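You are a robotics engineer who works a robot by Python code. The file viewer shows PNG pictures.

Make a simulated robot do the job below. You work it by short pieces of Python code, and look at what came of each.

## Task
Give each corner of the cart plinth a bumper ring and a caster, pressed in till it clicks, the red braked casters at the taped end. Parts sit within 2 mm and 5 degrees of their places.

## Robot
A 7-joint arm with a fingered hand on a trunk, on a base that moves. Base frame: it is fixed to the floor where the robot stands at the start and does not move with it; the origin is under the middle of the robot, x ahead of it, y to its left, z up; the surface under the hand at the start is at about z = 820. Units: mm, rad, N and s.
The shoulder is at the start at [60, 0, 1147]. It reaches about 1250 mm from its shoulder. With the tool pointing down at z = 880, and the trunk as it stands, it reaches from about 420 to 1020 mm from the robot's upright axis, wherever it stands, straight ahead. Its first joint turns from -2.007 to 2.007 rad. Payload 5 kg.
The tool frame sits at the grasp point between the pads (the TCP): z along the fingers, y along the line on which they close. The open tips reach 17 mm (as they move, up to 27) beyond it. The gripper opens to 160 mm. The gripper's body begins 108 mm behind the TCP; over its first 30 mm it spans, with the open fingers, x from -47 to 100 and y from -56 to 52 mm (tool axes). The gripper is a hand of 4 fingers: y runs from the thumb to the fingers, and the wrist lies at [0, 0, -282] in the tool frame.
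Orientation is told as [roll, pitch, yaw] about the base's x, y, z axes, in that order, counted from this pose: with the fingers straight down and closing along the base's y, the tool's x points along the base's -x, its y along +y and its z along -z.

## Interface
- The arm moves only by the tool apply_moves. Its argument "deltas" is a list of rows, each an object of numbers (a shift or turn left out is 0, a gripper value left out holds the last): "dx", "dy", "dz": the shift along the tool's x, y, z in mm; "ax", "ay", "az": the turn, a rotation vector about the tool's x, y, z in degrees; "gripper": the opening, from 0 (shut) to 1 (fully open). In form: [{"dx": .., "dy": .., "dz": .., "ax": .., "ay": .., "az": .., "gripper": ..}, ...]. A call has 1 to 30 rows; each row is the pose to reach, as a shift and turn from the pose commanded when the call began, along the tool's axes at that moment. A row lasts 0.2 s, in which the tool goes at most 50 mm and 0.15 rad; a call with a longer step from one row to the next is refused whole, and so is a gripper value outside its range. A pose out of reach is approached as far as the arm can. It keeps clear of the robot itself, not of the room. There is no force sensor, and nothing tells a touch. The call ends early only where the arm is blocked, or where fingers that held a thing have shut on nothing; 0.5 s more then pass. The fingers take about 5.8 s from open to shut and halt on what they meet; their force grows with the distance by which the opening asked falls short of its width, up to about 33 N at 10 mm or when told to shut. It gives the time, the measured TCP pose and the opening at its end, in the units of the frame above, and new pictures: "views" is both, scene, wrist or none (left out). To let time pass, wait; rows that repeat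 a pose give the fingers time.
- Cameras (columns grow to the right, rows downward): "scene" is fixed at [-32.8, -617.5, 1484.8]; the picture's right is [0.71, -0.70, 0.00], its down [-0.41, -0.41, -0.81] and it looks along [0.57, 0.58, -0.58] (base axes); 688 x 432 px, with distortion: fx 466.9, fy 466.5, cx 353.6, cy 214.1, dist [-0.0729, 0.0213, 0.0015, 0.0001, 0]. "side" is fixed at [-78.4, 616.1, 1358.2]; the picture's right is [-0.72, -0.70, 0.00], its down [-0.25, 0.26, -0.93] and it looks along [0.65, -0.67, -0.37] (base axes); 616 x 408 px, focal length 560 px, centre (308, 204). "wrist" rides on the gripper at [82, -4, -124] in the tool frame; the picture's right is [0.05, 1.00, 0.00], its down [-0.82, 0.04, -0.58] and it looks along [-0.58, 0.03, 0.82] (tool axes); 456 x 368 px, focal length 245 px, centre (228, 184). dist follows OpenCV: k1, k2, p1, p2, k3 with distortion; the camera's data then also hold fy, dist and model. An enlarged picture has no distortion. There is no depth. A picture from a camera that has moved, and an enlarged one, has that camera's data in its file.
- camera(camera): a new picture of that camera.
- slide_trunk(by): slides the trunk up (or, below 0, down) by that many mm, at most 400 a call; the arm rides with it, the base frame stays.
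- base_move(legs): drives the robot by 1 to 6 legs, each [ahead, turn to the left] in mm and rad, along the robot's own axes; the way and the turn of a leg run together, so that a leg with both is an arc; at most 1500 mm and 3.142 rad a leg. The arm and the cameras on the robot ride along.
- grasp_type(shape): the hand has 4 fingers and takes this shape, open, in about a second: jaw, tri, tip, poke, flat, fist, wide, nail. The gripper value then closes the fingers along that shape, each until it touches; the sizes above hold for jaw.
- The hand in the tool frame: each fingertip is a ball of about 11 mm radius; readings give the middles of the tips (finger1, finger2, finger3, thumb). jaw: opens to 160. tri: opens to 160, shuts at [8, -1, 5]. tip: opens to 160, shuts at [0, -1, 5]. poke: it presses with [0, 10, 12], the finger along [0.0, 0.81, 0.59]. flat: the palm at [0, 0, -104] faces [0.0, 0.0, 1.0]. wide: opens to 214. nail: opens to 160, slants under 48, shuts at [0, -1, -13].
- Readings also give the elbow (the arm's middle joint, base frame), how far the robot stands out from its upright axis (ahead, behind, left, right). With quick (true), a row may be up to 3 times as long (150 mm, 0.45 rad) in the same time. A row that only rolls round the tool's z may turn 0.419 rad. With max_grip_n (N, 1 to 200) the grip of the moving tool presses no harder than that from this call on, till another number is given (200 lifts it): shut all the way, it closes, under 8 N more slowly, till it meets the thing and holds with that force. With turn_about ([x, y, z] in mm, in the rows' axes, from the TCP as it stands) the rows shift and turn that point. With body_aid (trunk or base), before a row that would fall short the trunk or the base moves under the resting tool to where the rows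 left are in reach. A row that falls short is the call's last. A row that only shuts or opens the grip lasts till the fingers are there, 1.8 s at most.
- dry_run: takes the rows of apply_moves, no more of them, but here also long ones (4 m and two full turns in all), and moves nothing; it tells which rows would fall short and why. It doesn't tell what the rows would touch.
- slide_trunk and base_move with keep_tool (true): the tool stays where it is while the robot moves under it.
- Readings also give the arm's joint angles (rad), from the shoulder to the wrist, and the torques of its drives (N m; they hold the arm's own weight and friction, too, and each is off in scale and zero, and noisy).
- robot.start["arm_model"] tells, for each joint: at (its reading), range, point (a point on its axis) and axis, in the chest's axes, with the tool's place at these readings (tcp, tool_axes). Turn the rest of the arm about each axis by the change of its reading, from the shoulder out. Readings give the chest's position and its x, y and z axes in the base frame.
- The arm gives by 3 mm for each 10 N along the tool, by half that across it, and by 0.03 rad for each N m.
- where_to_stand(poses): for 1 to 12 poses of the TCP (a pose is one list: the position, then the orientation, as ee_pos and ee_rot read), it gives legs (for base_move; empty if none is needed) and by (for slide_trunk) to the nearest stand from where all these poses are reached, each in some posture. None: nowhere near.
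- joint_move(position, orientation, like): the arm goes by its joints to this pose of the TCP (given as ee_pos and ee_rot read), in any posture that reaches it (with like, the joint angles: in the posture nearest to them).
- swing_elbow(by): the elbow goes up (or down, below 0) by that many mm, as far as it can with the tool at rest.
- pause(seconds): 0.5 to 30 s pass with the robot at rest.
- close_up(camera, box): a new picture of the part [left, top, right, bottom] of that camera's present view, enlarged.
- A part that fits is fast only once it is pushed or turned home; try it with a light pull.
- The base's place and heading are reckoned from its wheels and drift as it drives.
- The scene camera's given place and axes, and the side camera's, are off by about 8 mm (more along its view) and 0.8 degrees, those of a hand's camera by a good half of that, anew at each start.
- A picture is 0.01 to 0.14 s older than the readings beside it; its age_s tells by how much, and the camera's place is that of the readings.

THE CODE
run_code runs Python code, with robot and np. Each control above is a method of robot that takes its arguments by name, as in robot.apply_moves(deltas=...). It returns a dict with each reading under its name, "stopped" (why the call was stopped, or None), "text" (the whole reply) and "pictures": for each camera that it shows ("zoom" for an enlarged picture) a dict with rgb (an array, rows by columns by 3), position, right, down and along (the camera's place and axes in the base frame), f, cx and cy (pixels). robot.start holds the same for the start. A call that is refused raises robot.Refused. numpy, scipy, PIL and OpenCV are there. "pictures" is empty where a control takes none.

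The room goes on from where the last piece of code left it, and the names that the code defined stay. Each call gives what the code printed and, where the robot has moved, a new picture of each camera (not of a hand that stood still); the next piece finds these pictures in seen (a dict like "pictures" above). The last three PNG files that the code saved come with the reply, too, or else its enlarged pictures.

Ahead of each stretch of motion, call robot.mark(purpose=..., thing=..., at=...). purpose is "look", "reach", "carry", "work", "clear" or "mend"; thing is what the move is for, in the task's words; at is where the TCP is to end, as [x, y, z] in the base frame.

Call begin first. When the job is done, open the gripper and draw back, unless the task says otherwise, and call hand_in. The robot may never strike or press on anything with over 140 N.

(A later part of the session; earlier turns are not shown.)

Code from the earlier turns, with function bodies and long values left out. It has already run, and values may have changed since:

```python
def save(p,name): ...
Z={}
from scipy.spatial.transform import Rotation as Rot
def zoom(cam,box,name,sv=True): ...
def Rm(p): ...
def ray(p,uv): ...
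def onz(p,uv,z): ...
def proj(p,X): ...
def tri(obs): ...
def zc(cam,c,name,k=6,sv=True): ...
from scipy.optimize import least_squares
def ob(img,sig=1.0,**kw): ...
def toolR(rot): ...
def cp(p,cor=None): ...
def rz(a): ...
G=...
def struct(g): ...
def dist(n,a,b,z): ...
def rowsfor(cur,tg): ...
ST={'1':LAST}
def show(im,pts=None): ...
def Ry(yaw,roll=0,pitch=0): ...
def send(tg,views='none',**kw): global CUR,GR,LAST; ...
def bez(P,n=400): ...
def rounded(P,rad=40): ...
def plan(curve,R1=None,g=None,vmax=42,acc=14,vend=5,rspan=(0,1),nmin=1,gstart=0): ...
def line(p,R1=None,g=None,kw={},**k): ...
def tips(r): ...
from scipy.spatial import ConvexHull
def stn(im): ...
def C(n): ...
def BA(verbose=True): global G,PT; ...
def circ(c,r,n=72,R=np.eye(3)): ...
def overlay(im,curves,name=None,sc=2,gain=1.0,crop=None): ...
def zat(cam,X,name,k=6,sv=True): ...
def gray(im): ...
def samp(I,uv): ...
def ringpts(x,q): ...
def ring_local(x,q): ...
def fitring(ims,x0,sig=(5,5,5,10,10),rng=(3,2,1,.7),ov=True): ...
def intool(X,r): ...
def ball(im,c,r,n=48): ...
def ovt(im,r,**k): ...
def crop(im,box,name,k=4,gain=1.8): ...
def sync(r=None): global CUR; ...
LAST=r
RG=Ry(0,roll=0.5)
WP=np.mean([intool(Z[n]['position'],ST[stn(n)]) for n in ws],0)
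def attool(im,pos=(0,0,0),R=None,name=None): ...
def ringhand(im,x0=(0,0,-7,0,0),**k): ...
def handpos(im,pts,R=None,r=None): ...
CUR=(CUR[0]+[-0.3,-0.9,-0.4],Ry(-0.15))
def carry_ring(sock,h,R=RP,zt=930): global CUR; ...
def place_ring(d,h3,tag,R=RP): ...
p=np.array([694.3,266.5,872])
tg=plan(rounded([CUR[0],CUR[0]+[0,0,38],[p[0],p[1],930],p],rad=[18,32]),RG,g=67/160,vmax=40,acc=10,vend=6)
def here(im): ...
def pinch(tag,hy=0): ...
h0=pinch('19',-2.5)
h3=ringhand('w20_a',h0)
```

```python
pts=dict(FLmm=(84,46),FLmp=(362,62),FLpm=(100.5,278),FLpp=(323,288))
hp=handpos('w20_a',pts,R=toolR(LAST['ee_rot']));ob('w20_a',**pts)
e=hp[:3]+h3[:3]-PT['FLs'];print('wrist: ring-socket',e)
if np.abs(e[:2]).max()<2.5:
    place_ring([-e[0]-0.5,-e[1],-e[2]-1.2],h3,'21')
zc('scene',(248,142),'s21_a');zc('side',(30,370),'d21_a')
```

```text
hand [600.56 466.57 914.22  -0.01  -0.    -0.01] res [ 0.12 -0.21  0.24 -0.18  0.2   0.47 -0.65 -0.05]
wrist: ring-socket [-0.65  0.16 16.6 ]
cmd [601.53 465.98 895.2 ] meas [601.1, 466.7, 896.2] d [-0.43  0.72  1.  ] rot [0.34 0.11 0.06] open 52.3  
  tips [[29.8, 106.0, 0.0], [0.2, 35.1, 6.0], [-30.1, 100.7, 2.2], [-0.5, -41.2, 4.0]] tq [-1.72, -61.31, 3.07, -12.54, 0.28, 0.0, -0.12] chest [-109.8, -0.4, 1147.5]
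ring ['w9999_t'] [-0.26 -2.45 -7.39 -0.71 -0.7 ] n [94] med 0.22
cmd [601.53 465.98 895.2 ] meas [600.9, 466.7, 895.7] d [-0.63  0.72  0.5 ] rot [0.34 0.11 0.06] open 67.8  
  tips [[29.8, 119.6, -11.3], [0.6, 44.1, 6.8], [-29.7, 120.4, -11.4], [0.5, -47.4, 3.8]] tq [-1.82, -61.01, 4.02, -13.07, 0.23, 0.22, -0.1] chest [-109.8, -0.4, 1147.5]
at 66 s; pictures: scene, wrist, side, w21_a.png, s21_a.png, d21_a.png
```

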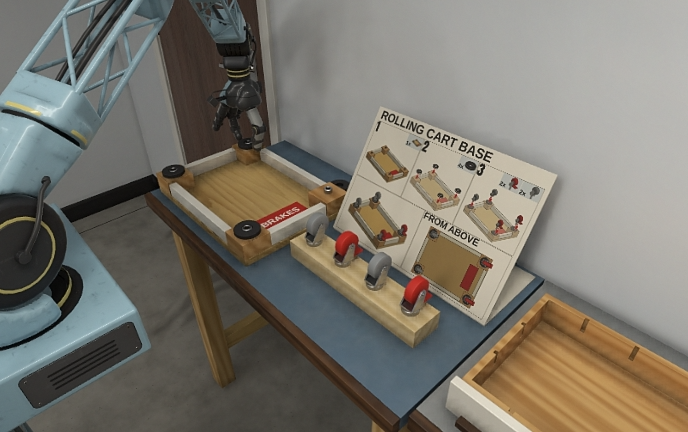

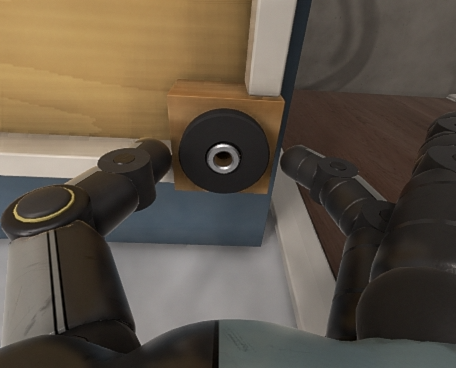

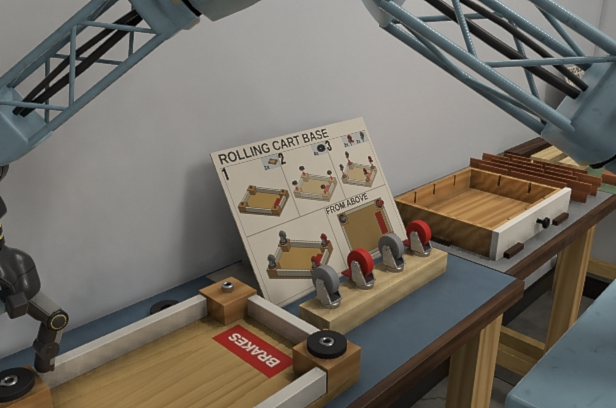

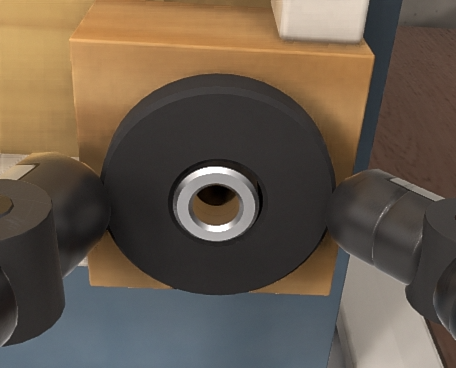

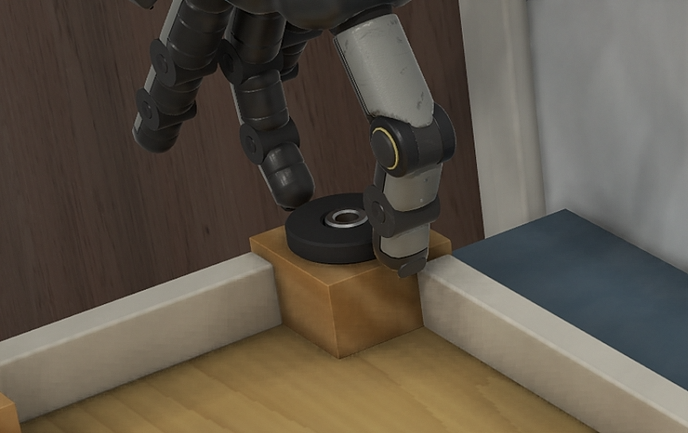

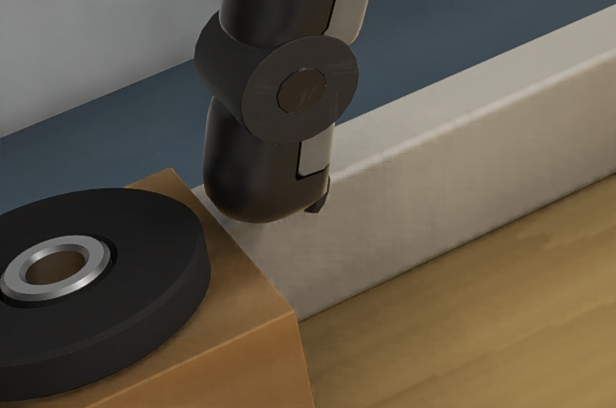

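```python
zc('scene',(335,185),'s22_r',sv=False);zc('side',(165,303),'d22_r',sv=False)
R4b=fitring(['s22_r','d22_r'],[692.5,177.3,831.5,0,0],sig=(5,5,.02,.01,.01),rng=(2,1,.7),ov=False)
p=np.array([692.4,178.3,835.5])
robot.mark(purpose='reach',thing='bumper ring',at=[p[0],p[1],838])
tg=plan(rounded([CUR[0],CUR[0]+[0,0,38],[p[0],p[1],930],p],rad=[18,32]),RG,g=68/160,vmax=38,acc=10,vend=2)
print(len(tg));send(tg)
h0=pinch('22',-0.5)
```

```text
ring ['s22_r', 'd22_r'] [691.36 178.2  831.5   -0.     0.  ] n [50, 51] med 0.18
15
cmd [692.4 178.3 835.5] meas [691.8, 179.5, 839.3] d [-0.6  1.2  3.8] rot [0.34 0.11 0.11] open 67.8  
  tips [[29.4, 124.0, -15.2], [0.6, 44.1, 6.8], [-30.5, 125.0, -14.8], [0.5, -47.4, 3.8]] tq [-1.01, -52.37, 3.1, -9.84, 0.12, -0.21, 0.04] chest [-110.3, -0.7, 1147.7]
{'f2': array([691.1 , 223.64, 832.77]), 'th': array([691.39, 132.12, 835.22])}
ring ['w9999_t'] [-0.03 -0.92 -6.91 -0.21 -0.03] n [115] med 0.45
cmd [692.4 178.3 835.5] meas [692.6, 180.1, 839.5] d [0.2 1.8 4. ] rot [ 0.   -0.17  0.17] open 51.7  
  tips [[29.8, 112.1, -5.2], [-0.1, 34.8, 5.8], [-30.4, 112.5, -5.1], [0.2, -39.7, 4.1]] tq [-1.83, -53.03, 3.53, -9.36, 0.5, -0.1, -0.08] chest [-110.2, -0.7, 1147.5]
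{'f2': array([692.61, 214.9 , 833.7 ]), 'th': array([692.53, 140.4 , 835.4 ])} 71.7
ring ['w9999_t'] [-0.76 -1.93 -7.02 -0.05  0.17] n [107] med 0.43
at 72 s; pictures: scene, wrist, side, w22_b.png
```

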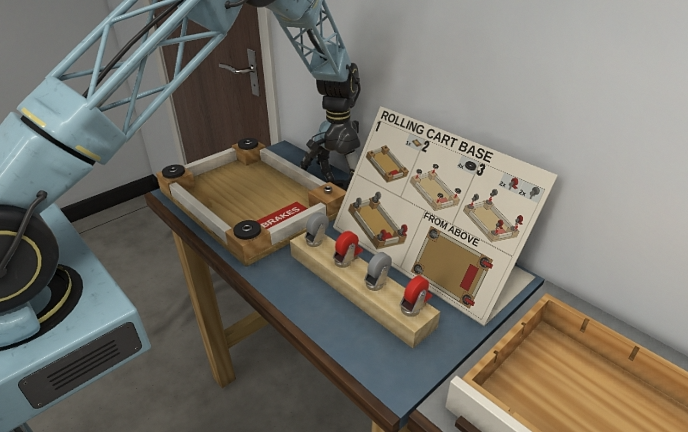

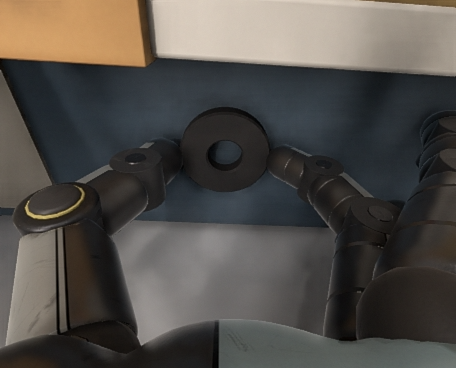

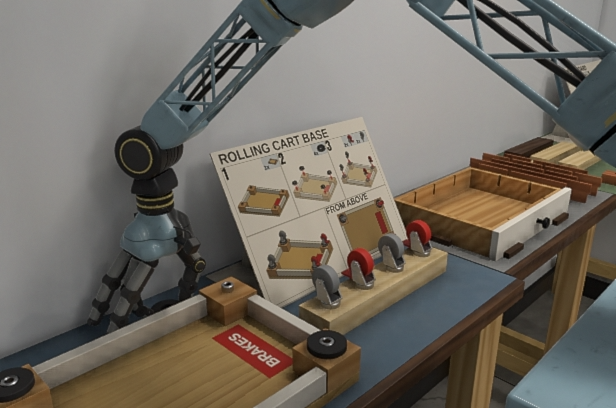

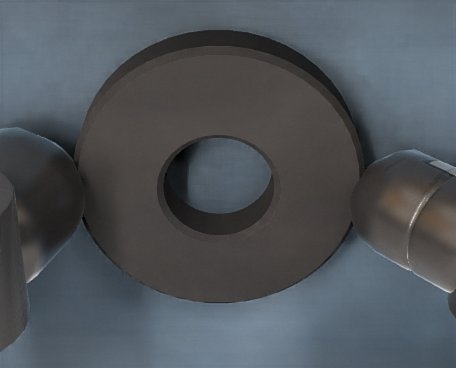

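```python
RF=Ry(-45)
s=PT['FRs'];p=s-RF@Ry(0).T@np.array([-0.6,-1.5,0])
robot.mark(purpose='carry',thing='bumper ring',at=[p[0],p[1],897])
first=[(CUR[0]+[0,0,d],CUR[1],None) for d in(5,13,22)];a=first[-1][0]
tg=first+plan(rounded([a,[a[0],a[1],934],[p[0]+20,p[1]+30,932],[p[0],p[1],929],[p[0],p[1],913]],rad=[28,30,15]),RF,vmax=24,acc=8,vend=3,rspan=(0.33,0.9))
for t in tg:print(t[0],t[0]+t[1]@[-43,125,0],t[0]+t[1]@[0,-72,-30])
send(tg);ST['23']=LAST
zc('wrist',(228,140),'w23_a',k=2.2);zc('scene',(329,188),'s23_a');zc('side',(227,290),'d23_a')
h3=ringhand('w23_a',h0);show('w23_a')
```

```text
[692.4 178.3 840.5] [735.4  303.3  841.59] [692.4  106.04 869.87]
[692.4 178.3 848.5] [735.4  303.3  849.59] [692.4  106.04 877.87]
[692.4 178.3 857.5] [735.4  303.3  858.59] [692.4  106.04 886.87]
[692.4  178.3  863.71] [735.4  303.3  864.81] [692.4  106.04 893.09]
[692.4  178.3  876.14] [735.4  303.3  877.23] [692.4  106.04 905.51]
[692.4  178.3  894.79] [735.4  303.3  895.88] [692.4  106.04 924.16]
[691.88 178.06 913.4 ] [734.88 303.06 914.49] [691.88 105.8  942.77]
[683.55 174.29 929.03] [735.99 295.63 930.01] [678.04 102.27 958.46]
[667.3  166.93 933.32] [735.33 280.26 934.1 ] [652.31  96.31 962.86]
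[650.32 159.23 932.87] [732.77 262.56 933.45] [626.14  91.26 962.52]
[633.56 151.09 932.36] [728.96 242.59 932.75] [600.61  86.96 962.11]
[618.13 140.71 931.54] [724.81 218.77 931.76] [577.    81.54 961.41]
[605.98 126.75 930.22] [722.06 189.99 930.27] [557.4   73.59 960.19]
[599.05 116.35 923.5 ] [717.85 174.33 923.5 ] [548.14  65.44 953.5 ]
[597.84 114.54 915.33] [716.64 172.52 915.33] [546.93  63.63 945.33]
[597.82 114.51 913.  ] [716.62 172.49 913.  ] [546.91  63.6  943.  ]
cmd [597.82 114.51 913.  ] meas [598.7, 113.5, 913.3] d [ 0.88 -1.01  0.3 ] rot [  0.     0.06 -44.92] open 50.9  
  tips [[29.9, 99.7, 2.0], [-0.1, 34.8, 5.8], [-30.0, 99.6, 1.9], [0.2, -39.7, 4.1]] tq [-1.04, -51.99, 1.38, -10.71, 0.27, 0.03, -0.32] chest [-109.7, -0.6, 1147.5]
ring ['w9999_t'] [-0.62 -1.66 -7.6  -0.08 -0.36] n [89] med 0.1
w23_a {'FRs': [225.0, 202.9], 'FRpp': [371.7, 193.3], 'FRmp': [234.6, 24.6], 'FRmm': [75.6, 178.2], 'FRpm': [218.2, 302.3]}
at 76 s; pictures: scene, wrist, side, w23_a.png, s23_a.png, d23_a.png
```

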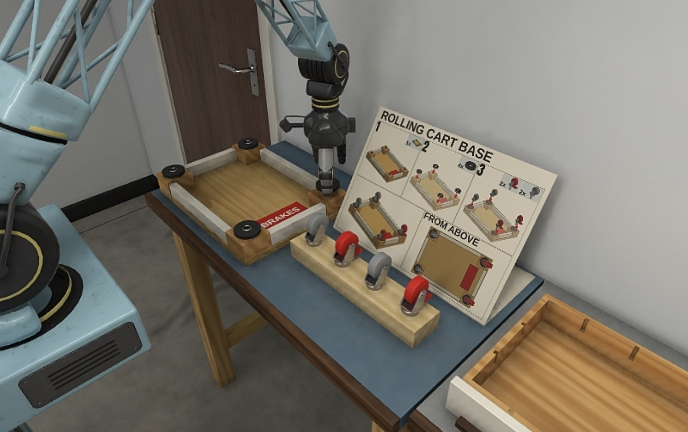

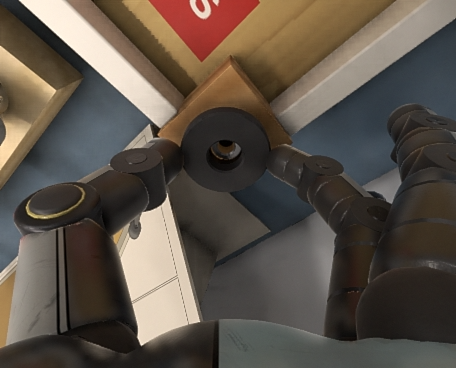

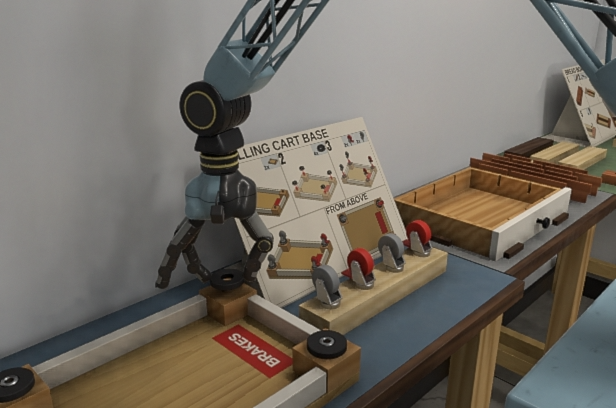

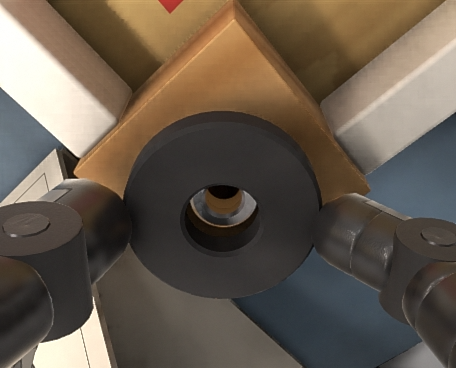

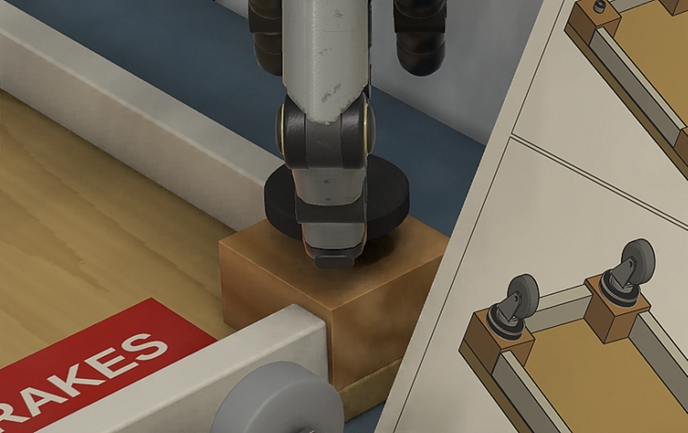

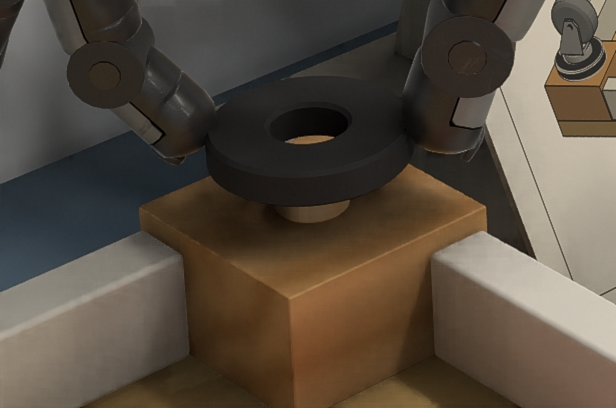

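```python
pts=dict(FRmm=(74,173),FRmp=(234.5,18),FRpp=(371,189))
hp=handpos('w23_a',pts,R=toolR(LAST['ee_rot']))
e=hp[:3]+RF@Ry(0).T@h3[:3]-PT['FRs'];print('wrist: ring-socket',e)
x=fitring(['s23_a','d23_a'],[*(PT['FRs']+e),0,0],sig=(5,5,5,.1,.1),rng=(2,1,.7),ov=False);e2=x[:3]-PT['FRs'];print('fixed',e2)
if np.abs(e[:2]).max()<2.5 and np.abs(e-e2).max()<1.5:
    e=(e+e2)/2;ob('w23_a',sig=1.5,**pts)
    place_ring([-e[0],-e[1],-e[2]-0.4],h3,'24',RF)
zc('scene',(329,188),'s24_a');zc('side',(227,290),'d24_a')
```

```text
hand [597.45 114.47 913.25   0.     0.     0.03] res [ 0.09  0.04 -0.43  0.05  0.41 -0.22]
wrist: ring-socket [-0.5  -0.14 15.48]
ring ['s23_a', 'd23_a'] [595.88 114.18 905.04   0.    -0.01] n [70, 62] med 0.27
fixed [-0.46  0.3  14.87]
cmd [598.3  114.43 897.43] meas [599.6, 115.4, 898.6] d [1.3  0.97 1.17] rot [ -0.06   0.   -45.15] open 50.9  
  tips [[29.9, 99.7, 2.0], [-0.1, 34.8, 5.8], [-30.0, 99.6, 1.9], [0.2, -39.7, 4.1]] tq [-1.86, -50.2, 0.89, -10.86, 0.12, -0.01, 0.0] chest [-109.7, -0.6, 1147.5]
ring ['w9999_t'] [-0.7  -1.69 -7.32 -0.12  0.01] n [106] med 0.17
cmd [598.3  114.43 897.43] meas [599.5, 115.6, 898.5] d [1.2  1.17 1.07] rot [ -0.06   0.   -45.15] open 67.0  
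  tips [[30.0, 123.5, -14.6], [0.1, 44.0, 5.3], [-30.1, 124.8, -14.2], [0.4, -47.6, 3.5]] tq [-1.23, -51.39, 0.64, -11.22, 0.17, -0.04, -0.12] chest [-109.8, -0.5, 1147.5]
at 79 s; pictures: scene, wrist, side, w24_a.png, s24_a.png, d24_a.png
```

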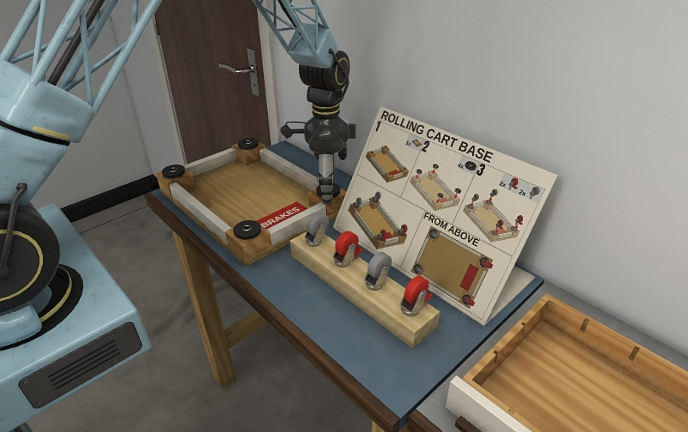

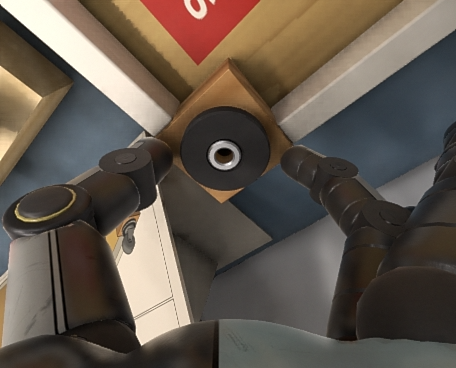

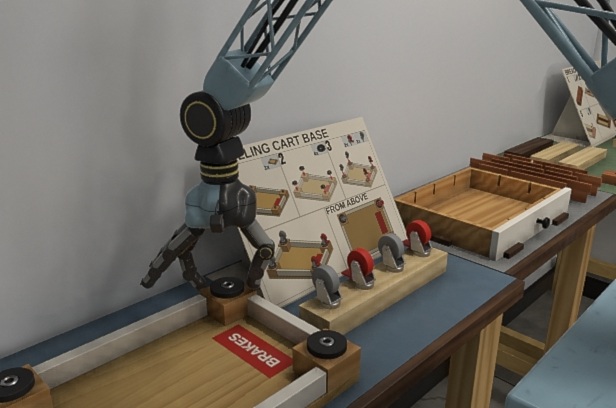

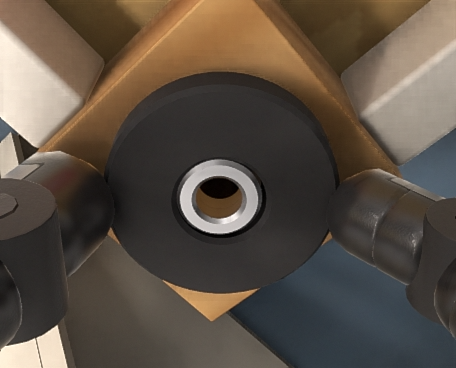

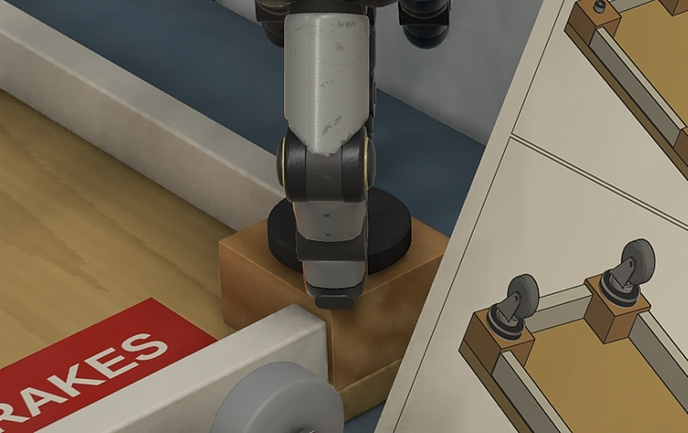

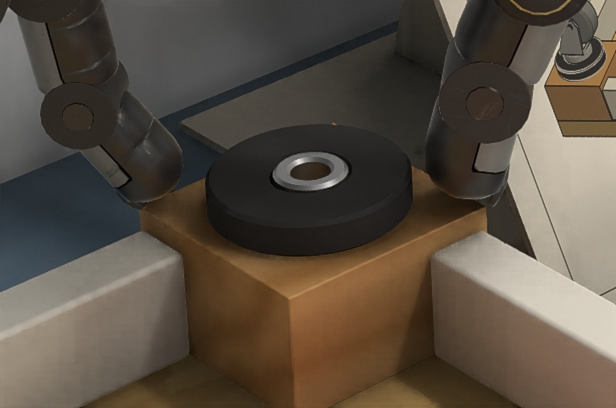

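```python
BA()
RK=rz(G['ka'])
CS={i+1:np.array([G['kx'],G['ky'],G['kz']])+RK@[0,y,0] for i,y in enumerate([135,45,-45,-135])};print(CS)
def onplane(im,uv,c,R,ax,val):
    o,d=ray(C(im),uv);o=R.T@(o-c);d=R.T@d;return o+d*(val-o[ax])/d[ax]
for uv in[(398,742),(235,322),(160,288),(126,350),(163,632),(163,655),(398,768)]:
    print('fork+y',onplane('d_c12',(120+uv[0]/3,70+uv[1]/3),CS[1],RK,1,14.5))
print('axle',onplane('d_c12',(120+180/3,70+378/3),CS[1],RK,1,17))
for uv in[(268,728),(432,368),(497,318),(517,355),(458,590)]:
    print('fork-y',onplane('s_c34',(340+uv[0]/3,140+uv[1]/3),CS[4],RK,1,-14.5))
print('axle',onplane('s_c34',(340+476/3,140+403/3),CS[4],RK,1,-17))
print('pedal',onplane('s_c12',(543,256),CS[2],RK,1,-11),onplane('d_c12',(314,129),CS[2],RK,1,11))
CM=dict(wx=12,wz=41.5,wr=25,ww=10,wf=3,cr=16,ch=9,sl=30,sr=5.5)
def wheelpts(m=None):
    m=m or CM;a=np.linspace(0,2*np.pi,72,endpoint=False);P=[]
    for sg in(-1,1):
        for t in np.radians([0,22,45,68,90]):
            r=m['wr']-m['wf']+m['wf']*np.cos(t);y=sg*(m['ww']-m['wf']+m['wf']*np.sin(t))
            P.append(np.c_[m['wx']+r*np.cos(a),0*a+y,m['wz']+r*np.sin(a)])
    return np.concatenate(P)
def sil(q,L,c,R):
    u=proj(q,c+L@R.T);return L[ConvexHull(u).vertices]
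def seg(P,step=2.):
    P=np.array(P,float);return np.concatenate([np.linspace(a,b,max(2,int(np.linalg.norm(b-a)/step)),endpoint=False) for a,b in zip(P,P[1:])])
FK=[(-13,12),(6,47),(15,48),(20,41),(16,12),(16,9),(-13,9),(-13,12)]
def castercurves(im,c,R,stem=False):
    q=C(im);sg=np.sign((R.T@(q['position']-c))[1])
    L=[sil(q,wheelpts(),c,R),circ([0,0,0],CM['cr'],48),seg([(x,sg*14.5,z) for x,z in FK]),seg([(FK[0][0],-14.5,FK[0][1]),(FK[0][0],14.5,FK[0][1])])]
    if stem:L+=[circ([0,0,-CM['sl']],CM['sr'],24),circ([0,0,-CM['sl']/2],CM['sr'],24)]
    return [c+l@R.T for l in L]
overlay('d_c12',castercurves('d_c12',CS[1],RK)+castercurves('d_c12',CS[2],RK),gain=1.4)
overlay('s_c34',castercurves('s_c34',CS[3],RK)+castercurves('s_c34',CS[4],RK),gain=1.2)
overlay('w1_a',castercurves('w1_a',CS[3],RK)+castercurves('w1_a',CS[4],RK))
```

```text
cost 60.58554334064742 {'scene': array([-0.65,  0.28,  0.24, -0.67, -1.66,  7.24]), 'side': array([-0.16, -0.25,  0.08, -2.65, -1.34, -7.28]), 'wrist': array([ 0.65,  0.09, -0.43, -0.75,  4.52, -0.8 ])}
{'0': array([-0.05, -0.  ,  0.01, -0.32, -0.5 , -2.06]), '1': array([ 0.03, -0.04,  0.04,  0.06,  0.05,  0.26]), '2': array([ 0.04,  0.03,  0.02, -0.28,  0.18,  0.07]), '3': array([-0.06,  0.04, -0.  , -0.26, -0.42,  0.07]), '4': array([ 0.  , -0.03,  0.  ,  0.16,  0.01, -0.01]), '5': array([-0.04,  0.  , -0.09,  0.3 , -0.03, -0.14]), '13': array([-0.  , -0.04, -0.01,  0.27,  0.02,  0.37]), '16': array([ 0.  ,  0.01, -0.01, -0.1 , -0.3 , -0.52]), '20': array([ 0.  ,  0.04,  0.  , -0.31,  0.01, -0.27]), '23': array([ 0.07, -0.02,  0.01,  0.15,  0.63,  0.2 ])}
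{'px': (483.72, 0.4), 'py': (290.94, 0.4), 'pa': (-0.74, 0.0), 'hx': (114.81, 0.1), 'hy': (175.11, 0.1), 'bx': (34.76, 0.1), 'by': (34.8, 0.1), 'zb': (878.0, 0.5), 'zs': (890.07, 0.5), 'zt': (821.21, 0.5), 'kx': (456.71, 0.4), 'ky': (-129.24, 0.4), 'ka': (-0.8, 0.1), 'khx': (34.95, 0.1), 'khy': (174.85, 0.2), 'kz': (862.42, 0.5), 'r1x': (359.97, 0.4), 'r1y': (-87.9, 0.5), 'r2x': (359.36, 0.4), 'r2y': (-320.23, 0.4), 'zr': (831.62, 0.5)}
[('w5_b', 'FRs', [-0.6, 2.0])]
{1: array([458.58,   5.75, 862.42]), 2: array([457.33, -84.24, 862.42]), 3: array([ 456.08, -174.23,  862.42]), 4: array([ 454.83, -264.22,  862.42])}
fork+y [-13.52  14.5   12.38]
fork+y [ 7.53 14.5  47.56]
fork+y [17.03 14.5  47.38]
fork+y [21.29 14.5  39.21]
fork+y [16.19 14.5  11.38]
fork+y [16.16 14.5   8.93]
fork+y [-13.59  14.5    9.66]
axle [12.01 17.   40.96]
fork-y [-12.8  -14.5   12.46]
fork-y [  7.52 -14.5   47.21]
fork-y [ 17.33 -14.5   47.27]
fork-y [ 21.48 -14.5   39.51]
fork-y [ 16.34 -14.5   10.66]
axle [ 11.91 -17.    41.32]
pedal [ 46.83 -11.    12.5 ] [47.02 11.   11.96]
at 79 s; pictures: ov_d_c12.png, ov_s_c34.png, ov_w1_a.png
```

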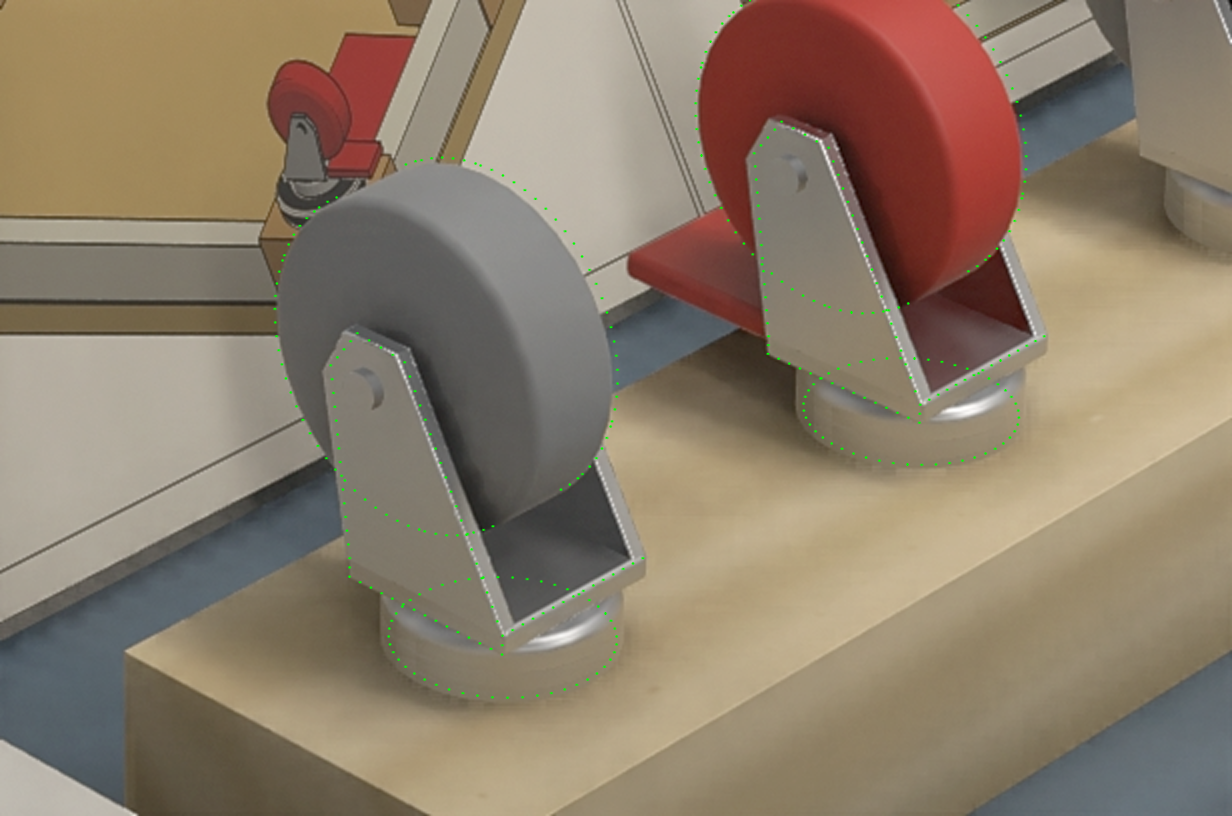

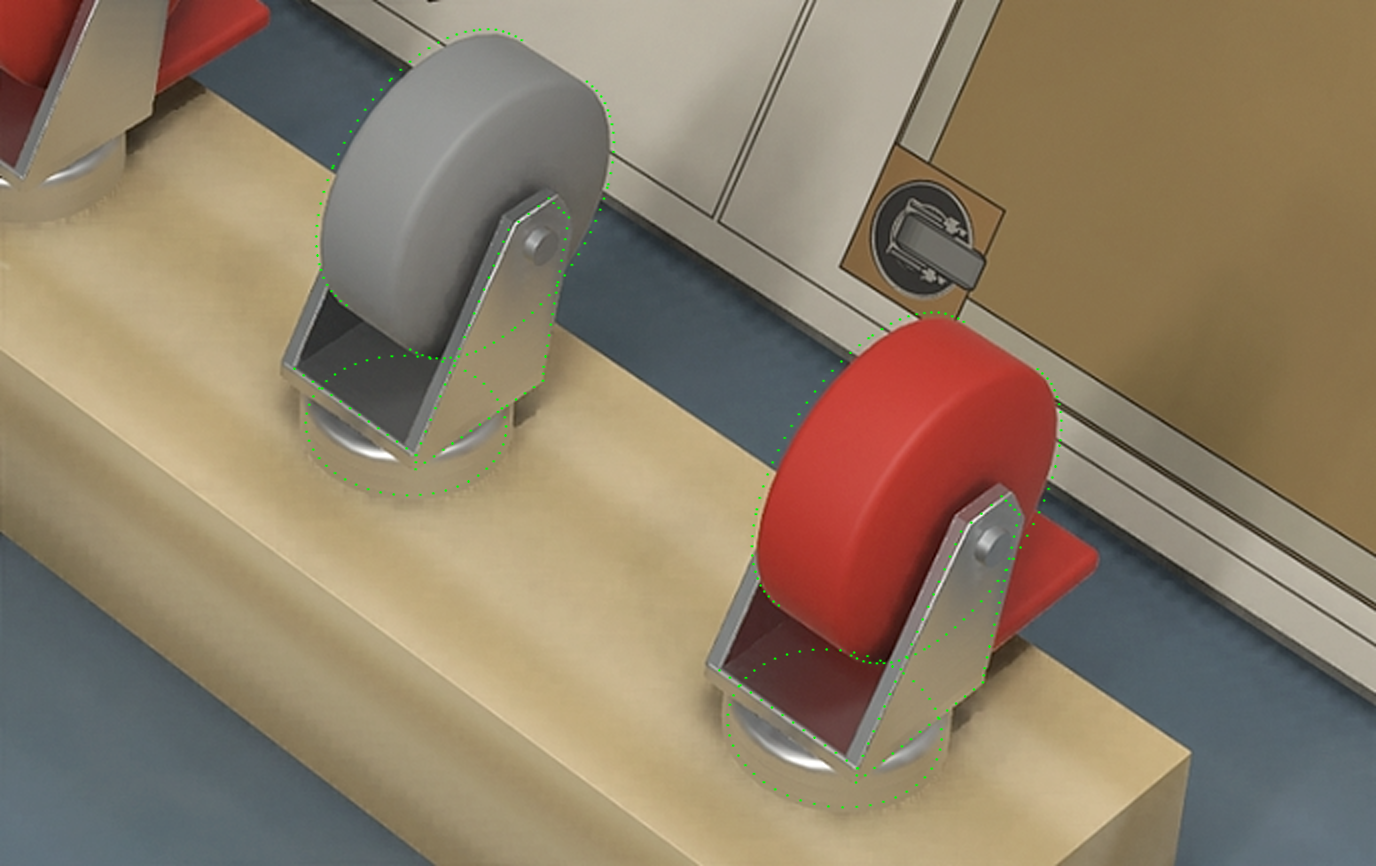

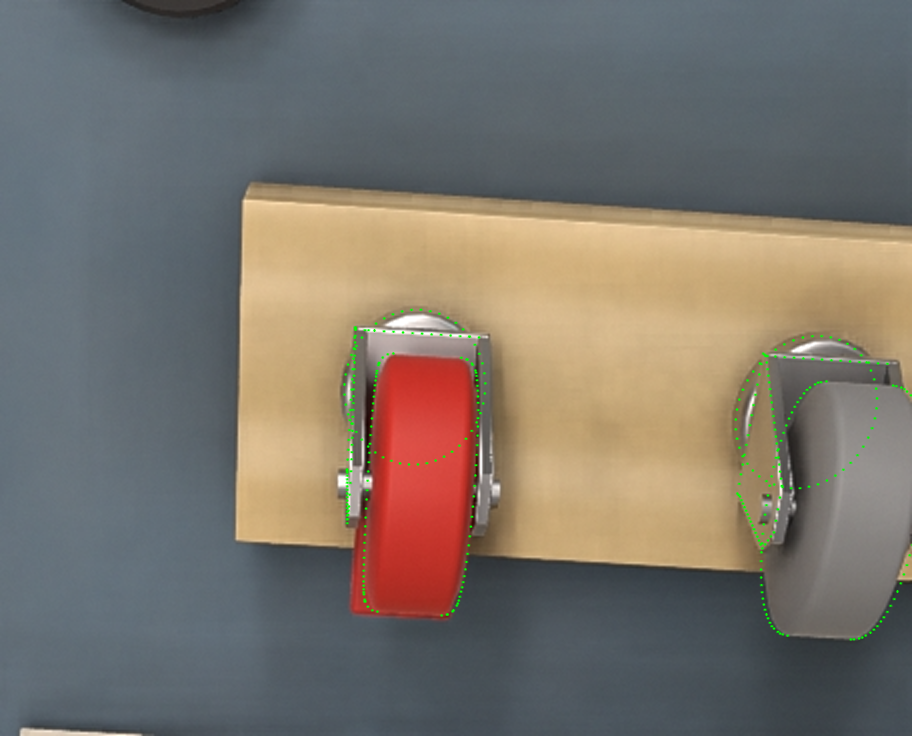

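```python
T=tips(ST['5']);print('thumb MCP rel ball',onplane('s5_a',(388,123),T['th'],np.eye(3),0,-16))
FK=[(-13.3,12.3),(7.5,47.4),(17.1,47.4),(21.4,39.4),(16.2,11.5),(16.2,9.2),(-13.3,9.2),(-13.3,12.3)]
CM.update(wz=41.2,wr=24.7,ww=9.4,wf=2.5,cr=16.7)
RC=Ry(G['ka'])
def gpos(i):return CS[i]+RK@[3,0.6,32]
p=gpos(1)
robot.mark(purpose='reach',thing='grey caster',at=p.tolist())
tg=plan(rounded([CUR[0],CUR[0]+[0,0,62],[p[0],p[1],975],p],rad=[40,26]),RC,g=46/160,vmax=34,acc=10,vend=3,rspan=(0.25,0.75),gstart=2)
print(len(tg),robot.dry_run(deltas=rowsfor(CUR,tg))['text'])
send(tg);ST['25']=LAST
zc('wrist',(228,165),'w25_a',k=2.6);zat('scene',CS[1]+[0,0,25],'s25_a');zat('side',CS[1]+[0,0,25],'d25_a')
```

```text
thumb MCP rel ball [-16.   -32.79  60.49]
14 every row is in reach
fingertips at the last pose, as now bent (base frame): [[434.0, 131.0, 910.0], [462.0, 50.0, 889.0], [494.0, 130.0, 909.0], [461.0, -41.0, 891.0]]
cmd [461.59   6.31 894.42] meas [462.3, 5.9, 893.8] d [ 0.71 -0.41 -0.62] rot [ 0.11  0.   -0.74] open 46.8  
  tips [[30.1, 124.8, -14.7], [0.1, 33.1, 5.0], [-29.4, 124.0, -15.0], [0.9, -35.9, 4.0]] tq [-1.31, -40.08, 1.82, -8.74, 0.1, 0.09, 0.01] chest [-109.9, -0.6, 1147.5]
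at 82 s; pictures: scene, wrist, side, w25_a.png, s25_a.png, d25_a.png
```

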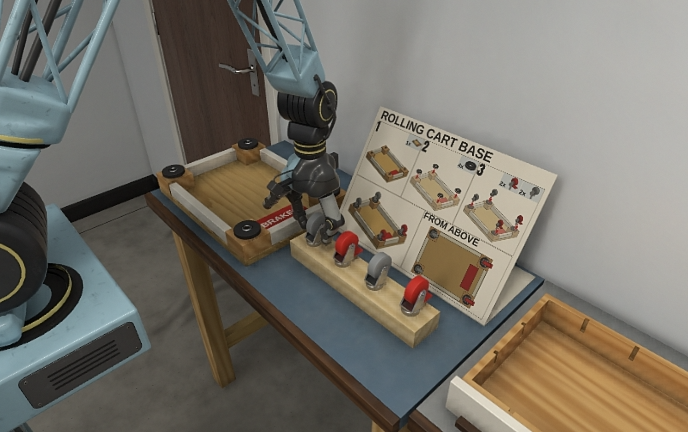

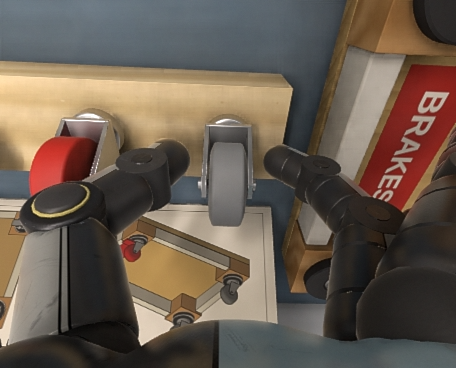

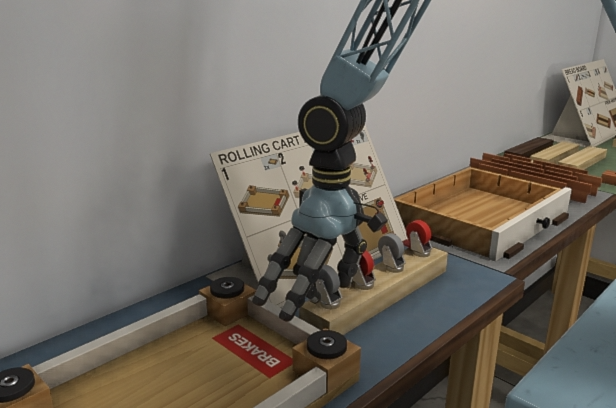

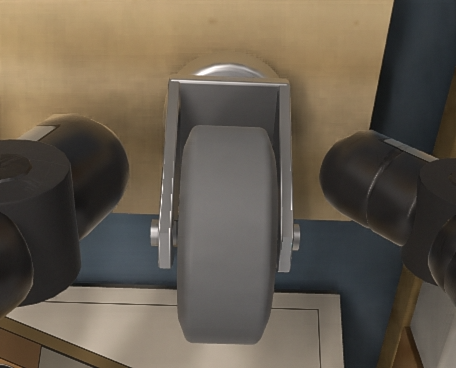

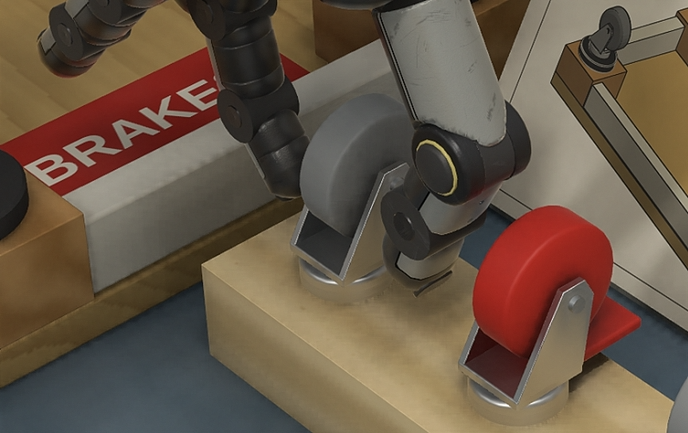

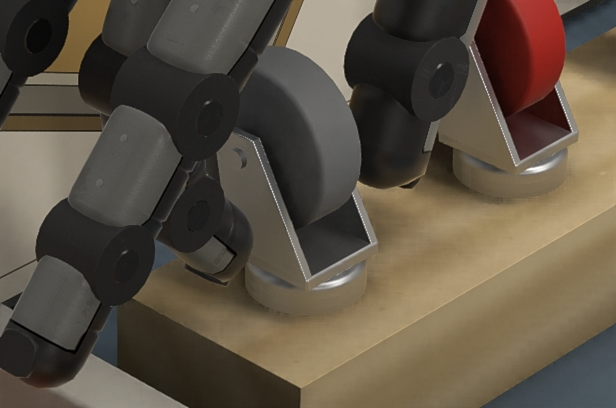

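```python
def cyl_sil(q,c,R,r,z0,z1,n):
    o=R.T@(q['position']-c);d=o[:2]/np.linalg.norm(o[:2]);t=np.array([-d[1],d[0]]);k=r/np.linalg.norm(o[:2])
    P=[];T=[]
    for sg in(-1,1):
        xy=r*(sg*t*np.sqrt(1-k*k)+d*k)
        for z in np.linspace(z0,z1,n):P.append([*xy,z]);T.append([0,0,1.])
    return np.array(P),np.array(T)
def caster_edges(q,c,R,stem):
    P=[];T=[];o=R.T@(q['position']-c);wr=q['cam']=='wrist'
    W=sil(q,wheelpts(),c,R);W2=np.roll(W,-1,0)
    for a,b in zip(W,W2):
        n=max(1,int(np.linalg.norm(b-a)/2))
        for u in(np.arange(n)+.5)/n:
            x=a+(b-a)*u
            if x[2]>(22 if wr else 36):P.append(x);T.append(b-a)
    def ln(a,b,st=1.5):
        a,b=np.array(a,float),np.array(b,float);n=max(2,int(np.linalg.norm(b-a)/st))
        for u in(np.arange(n)+.5)/n:P.append(a+(b-a)*u);T.append(b-a)
    for sg in(-1,1):
        near=sg*o[1]>14.5
        if wr or near:ln((-13.3,sg*14.5,12.3),(7.5,sg*14.5,47.4));ln((7.5,sg*14.5,47.4),(17.1,sg*14.5,47.4))
        else:ln((-13.3,sg*14.5,12.3),(-7.5,sg*14.5,22.1))
        if near and not wr:ln((17.1,sg*14.5,47.4),(21.4,sg*14.5,39.4));ln((21.4,sg*14.5,39.4),(16.2,sg*14.5,11.5))
    ln((-13.3,-14.5,9.4),(-13.3,14.5,9.4))
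    P=np.array(P);T=np.array(T)
    if stem and not wr:
        a,b=cyl_sil(q,c,R,CM['sr'],stem[0],stem[1],16);P=np.r_[P,a];T=np.r_[T,b]
    return P,T/np.linalg.norm(T,axis=1)[:,None]
def fitcaster(ims,c0,R0,stem=None,rng=(2,1.2,.7,.5),sig=(3,3,3,3,3,3),ov=False,pr=True):
    x=np.zeros(6);c0=np.array(c0,float)
    pose=lambda x:(c0+x[:3],Rot.from_rotvec(np.radians(x[3:])).as_matrix()@R0)
    for rg in rng:
        M=[];c,R=pose(x)
        for im in ims:
            q=C(im);L,T=caster_edges(q,c,R,stem);u=proj(q,c+L@R.T);t=proj(q,c+(L+T*.1)@R.T)-u
            n=np.c_[t[:,1],-t[:,0]];n/=np.linalg.norm(n,axis=1)[:,None]+1e-9
            pm=q['f']/np.linalg.norm(c-q['position']);t=np.arange(-rg*pm-1.5,rg*pm+1.51,.25)
            S=samp(gray(im),u[:,None]+t[None,:,None]*n[:,None]);g=np.linalg.norm(S[:,8:]-S[:,:-8],axis=-1)
            tt=t[4:-4];pk=(g>=np.roll(g,1,1))&(g>=np.roll(g,-1,1));pk[:,0]=pk[:,-1]=False
            sc=np.where(pk&(g>12),np.minimum(g,70)*np.exp(-.5*(tt/(rg*pm*.8))**2),0);k=sc.argmax(1);H,W=q['rgb'].shape[:2]
            ok=(sc.max(1)>0)&(u[:,0]>3)&(u[:,0]<W-3)&(u[:,1]>3)&(u[:,1]<H-3)
            M.append((q,L[ok],n[ok],(u+tt[k][:,None]*n)[ok]))
        def f(x):
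            c,R=pose(x);return np.r_[np.concatenate([((proj(q,c+L@R.T)-e)*n).sum(1) for q,L,n,e in M]),x/np.array(sig)]
        s=least_squares(f,x,loss='cauchy',f_scale=1.0 if rg<1.5 else 2.5);x=s.x
    c,R=pose(x)
    if pr:print('caster',ims,c,'rpy',Rot.from_matrix(R).as_euler('xyz',degrees=True),'axis',R[:2,2]*57.3,'n',[len(m[1]) for m in M],'med',np.median(np.abs(s.fun)).round(2))
    if ov:
        for im in ims:overlay(im,[c+caster_edges(C(im),c,R,stem)[0]@R.T],gain=1.3)
    return c,R
for i,ims in[(1,['s_c12','d_c12']),(2,['s_c12','d_c12']),(3,['s_c34','d_c34']),(4,['s_c34','d_c34'])]:fitcaster(ims,CS[i],RK)
ch0,Rh0=fitcaster([attool('w25_a')],[-3,-.6,-32],np.eye(3))
send([(CUR[0],RC,0)],max_grip_n=15);ST['26']=LAST
zc('wrist',(228,165),'w26_a',k=2.6);zat('scene',CS[1]+[0,0,25],'s26_a');zat('side',CS[1]+[0,0,25],'d26_a')
ch,Rh=fitcaster([attool('w26_a')],ch0,Rh0,ov=True)
fitcaster(['s26_a','d26_a'],CS[1],RK,ov=True)
```

```text
caster ['s_c12', 'd_c12'] [457.86   6.12 862.45] rpy [-0.13  1.09 -1.31] axis [1.09 0.11] n [120, 113] med 0.41
caster ['s_c12', 'd_c12'] [456.62 -83.75 862.29] rpy [ 0.37  1.27 -1.24] axis [ 1.26 -0.39] n [134, 108] med 0.34
caster ['s_c34', 'd_c34'] [ 455.76 -173.6   862.23] rpy [ 0.8   0.83 -0.87] axis [ 0.82 -0.82] n [130, 126] med 0.39
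caster ['s_c34', 'd_c34'] [ 455.08 -263.9   862.15] rpy [ 0.72  0.07 -0.56] axis [ 0.06 -0.72] n [127, 131] med 0.38
caster ['w9999_t'] [ -2.56   0.04 -28.72] rpy [ 0.27 -3.76  0.22] axis [-3.76 -0.29] n [140] med 0.36
cmd [461.59   6.31 894.42] meas [462.6, 5.9, 893.4] d [ 1.01 -0.41 -1.02] rot [ 0.11  0.   -0.74] open 26.9  
  tips [[29.9, 112.4, -6.7], [-0.1, 23.5, 5.5], [-29.7, 113.0, -5.7], [0.5, -25.7, 4.0]] tq [-1.49, -40.3, 1.07, -8.8, 0.21, 0.05, -0.11] chest [-109.8, -0.6, 1147.5]
caster ['w9999_t'] [ -3.14   0.14 -27.9 ] rpy [ 0.08 -3.59  0.3 ] axis [-3.59 -0.1 ] n [133] med 0.31
caster ['s26_a', 'd26_a'] [458.51   5.38 861.95] rpy [-1.34  0.12 -2.1 ] axis [0.17 1.34] n [81, 84] med 0.33
at 84 s; pictures: scene, wrist, side, ov_w9999_t.png, ov_s26_a.png, ov_d26_a.png
```

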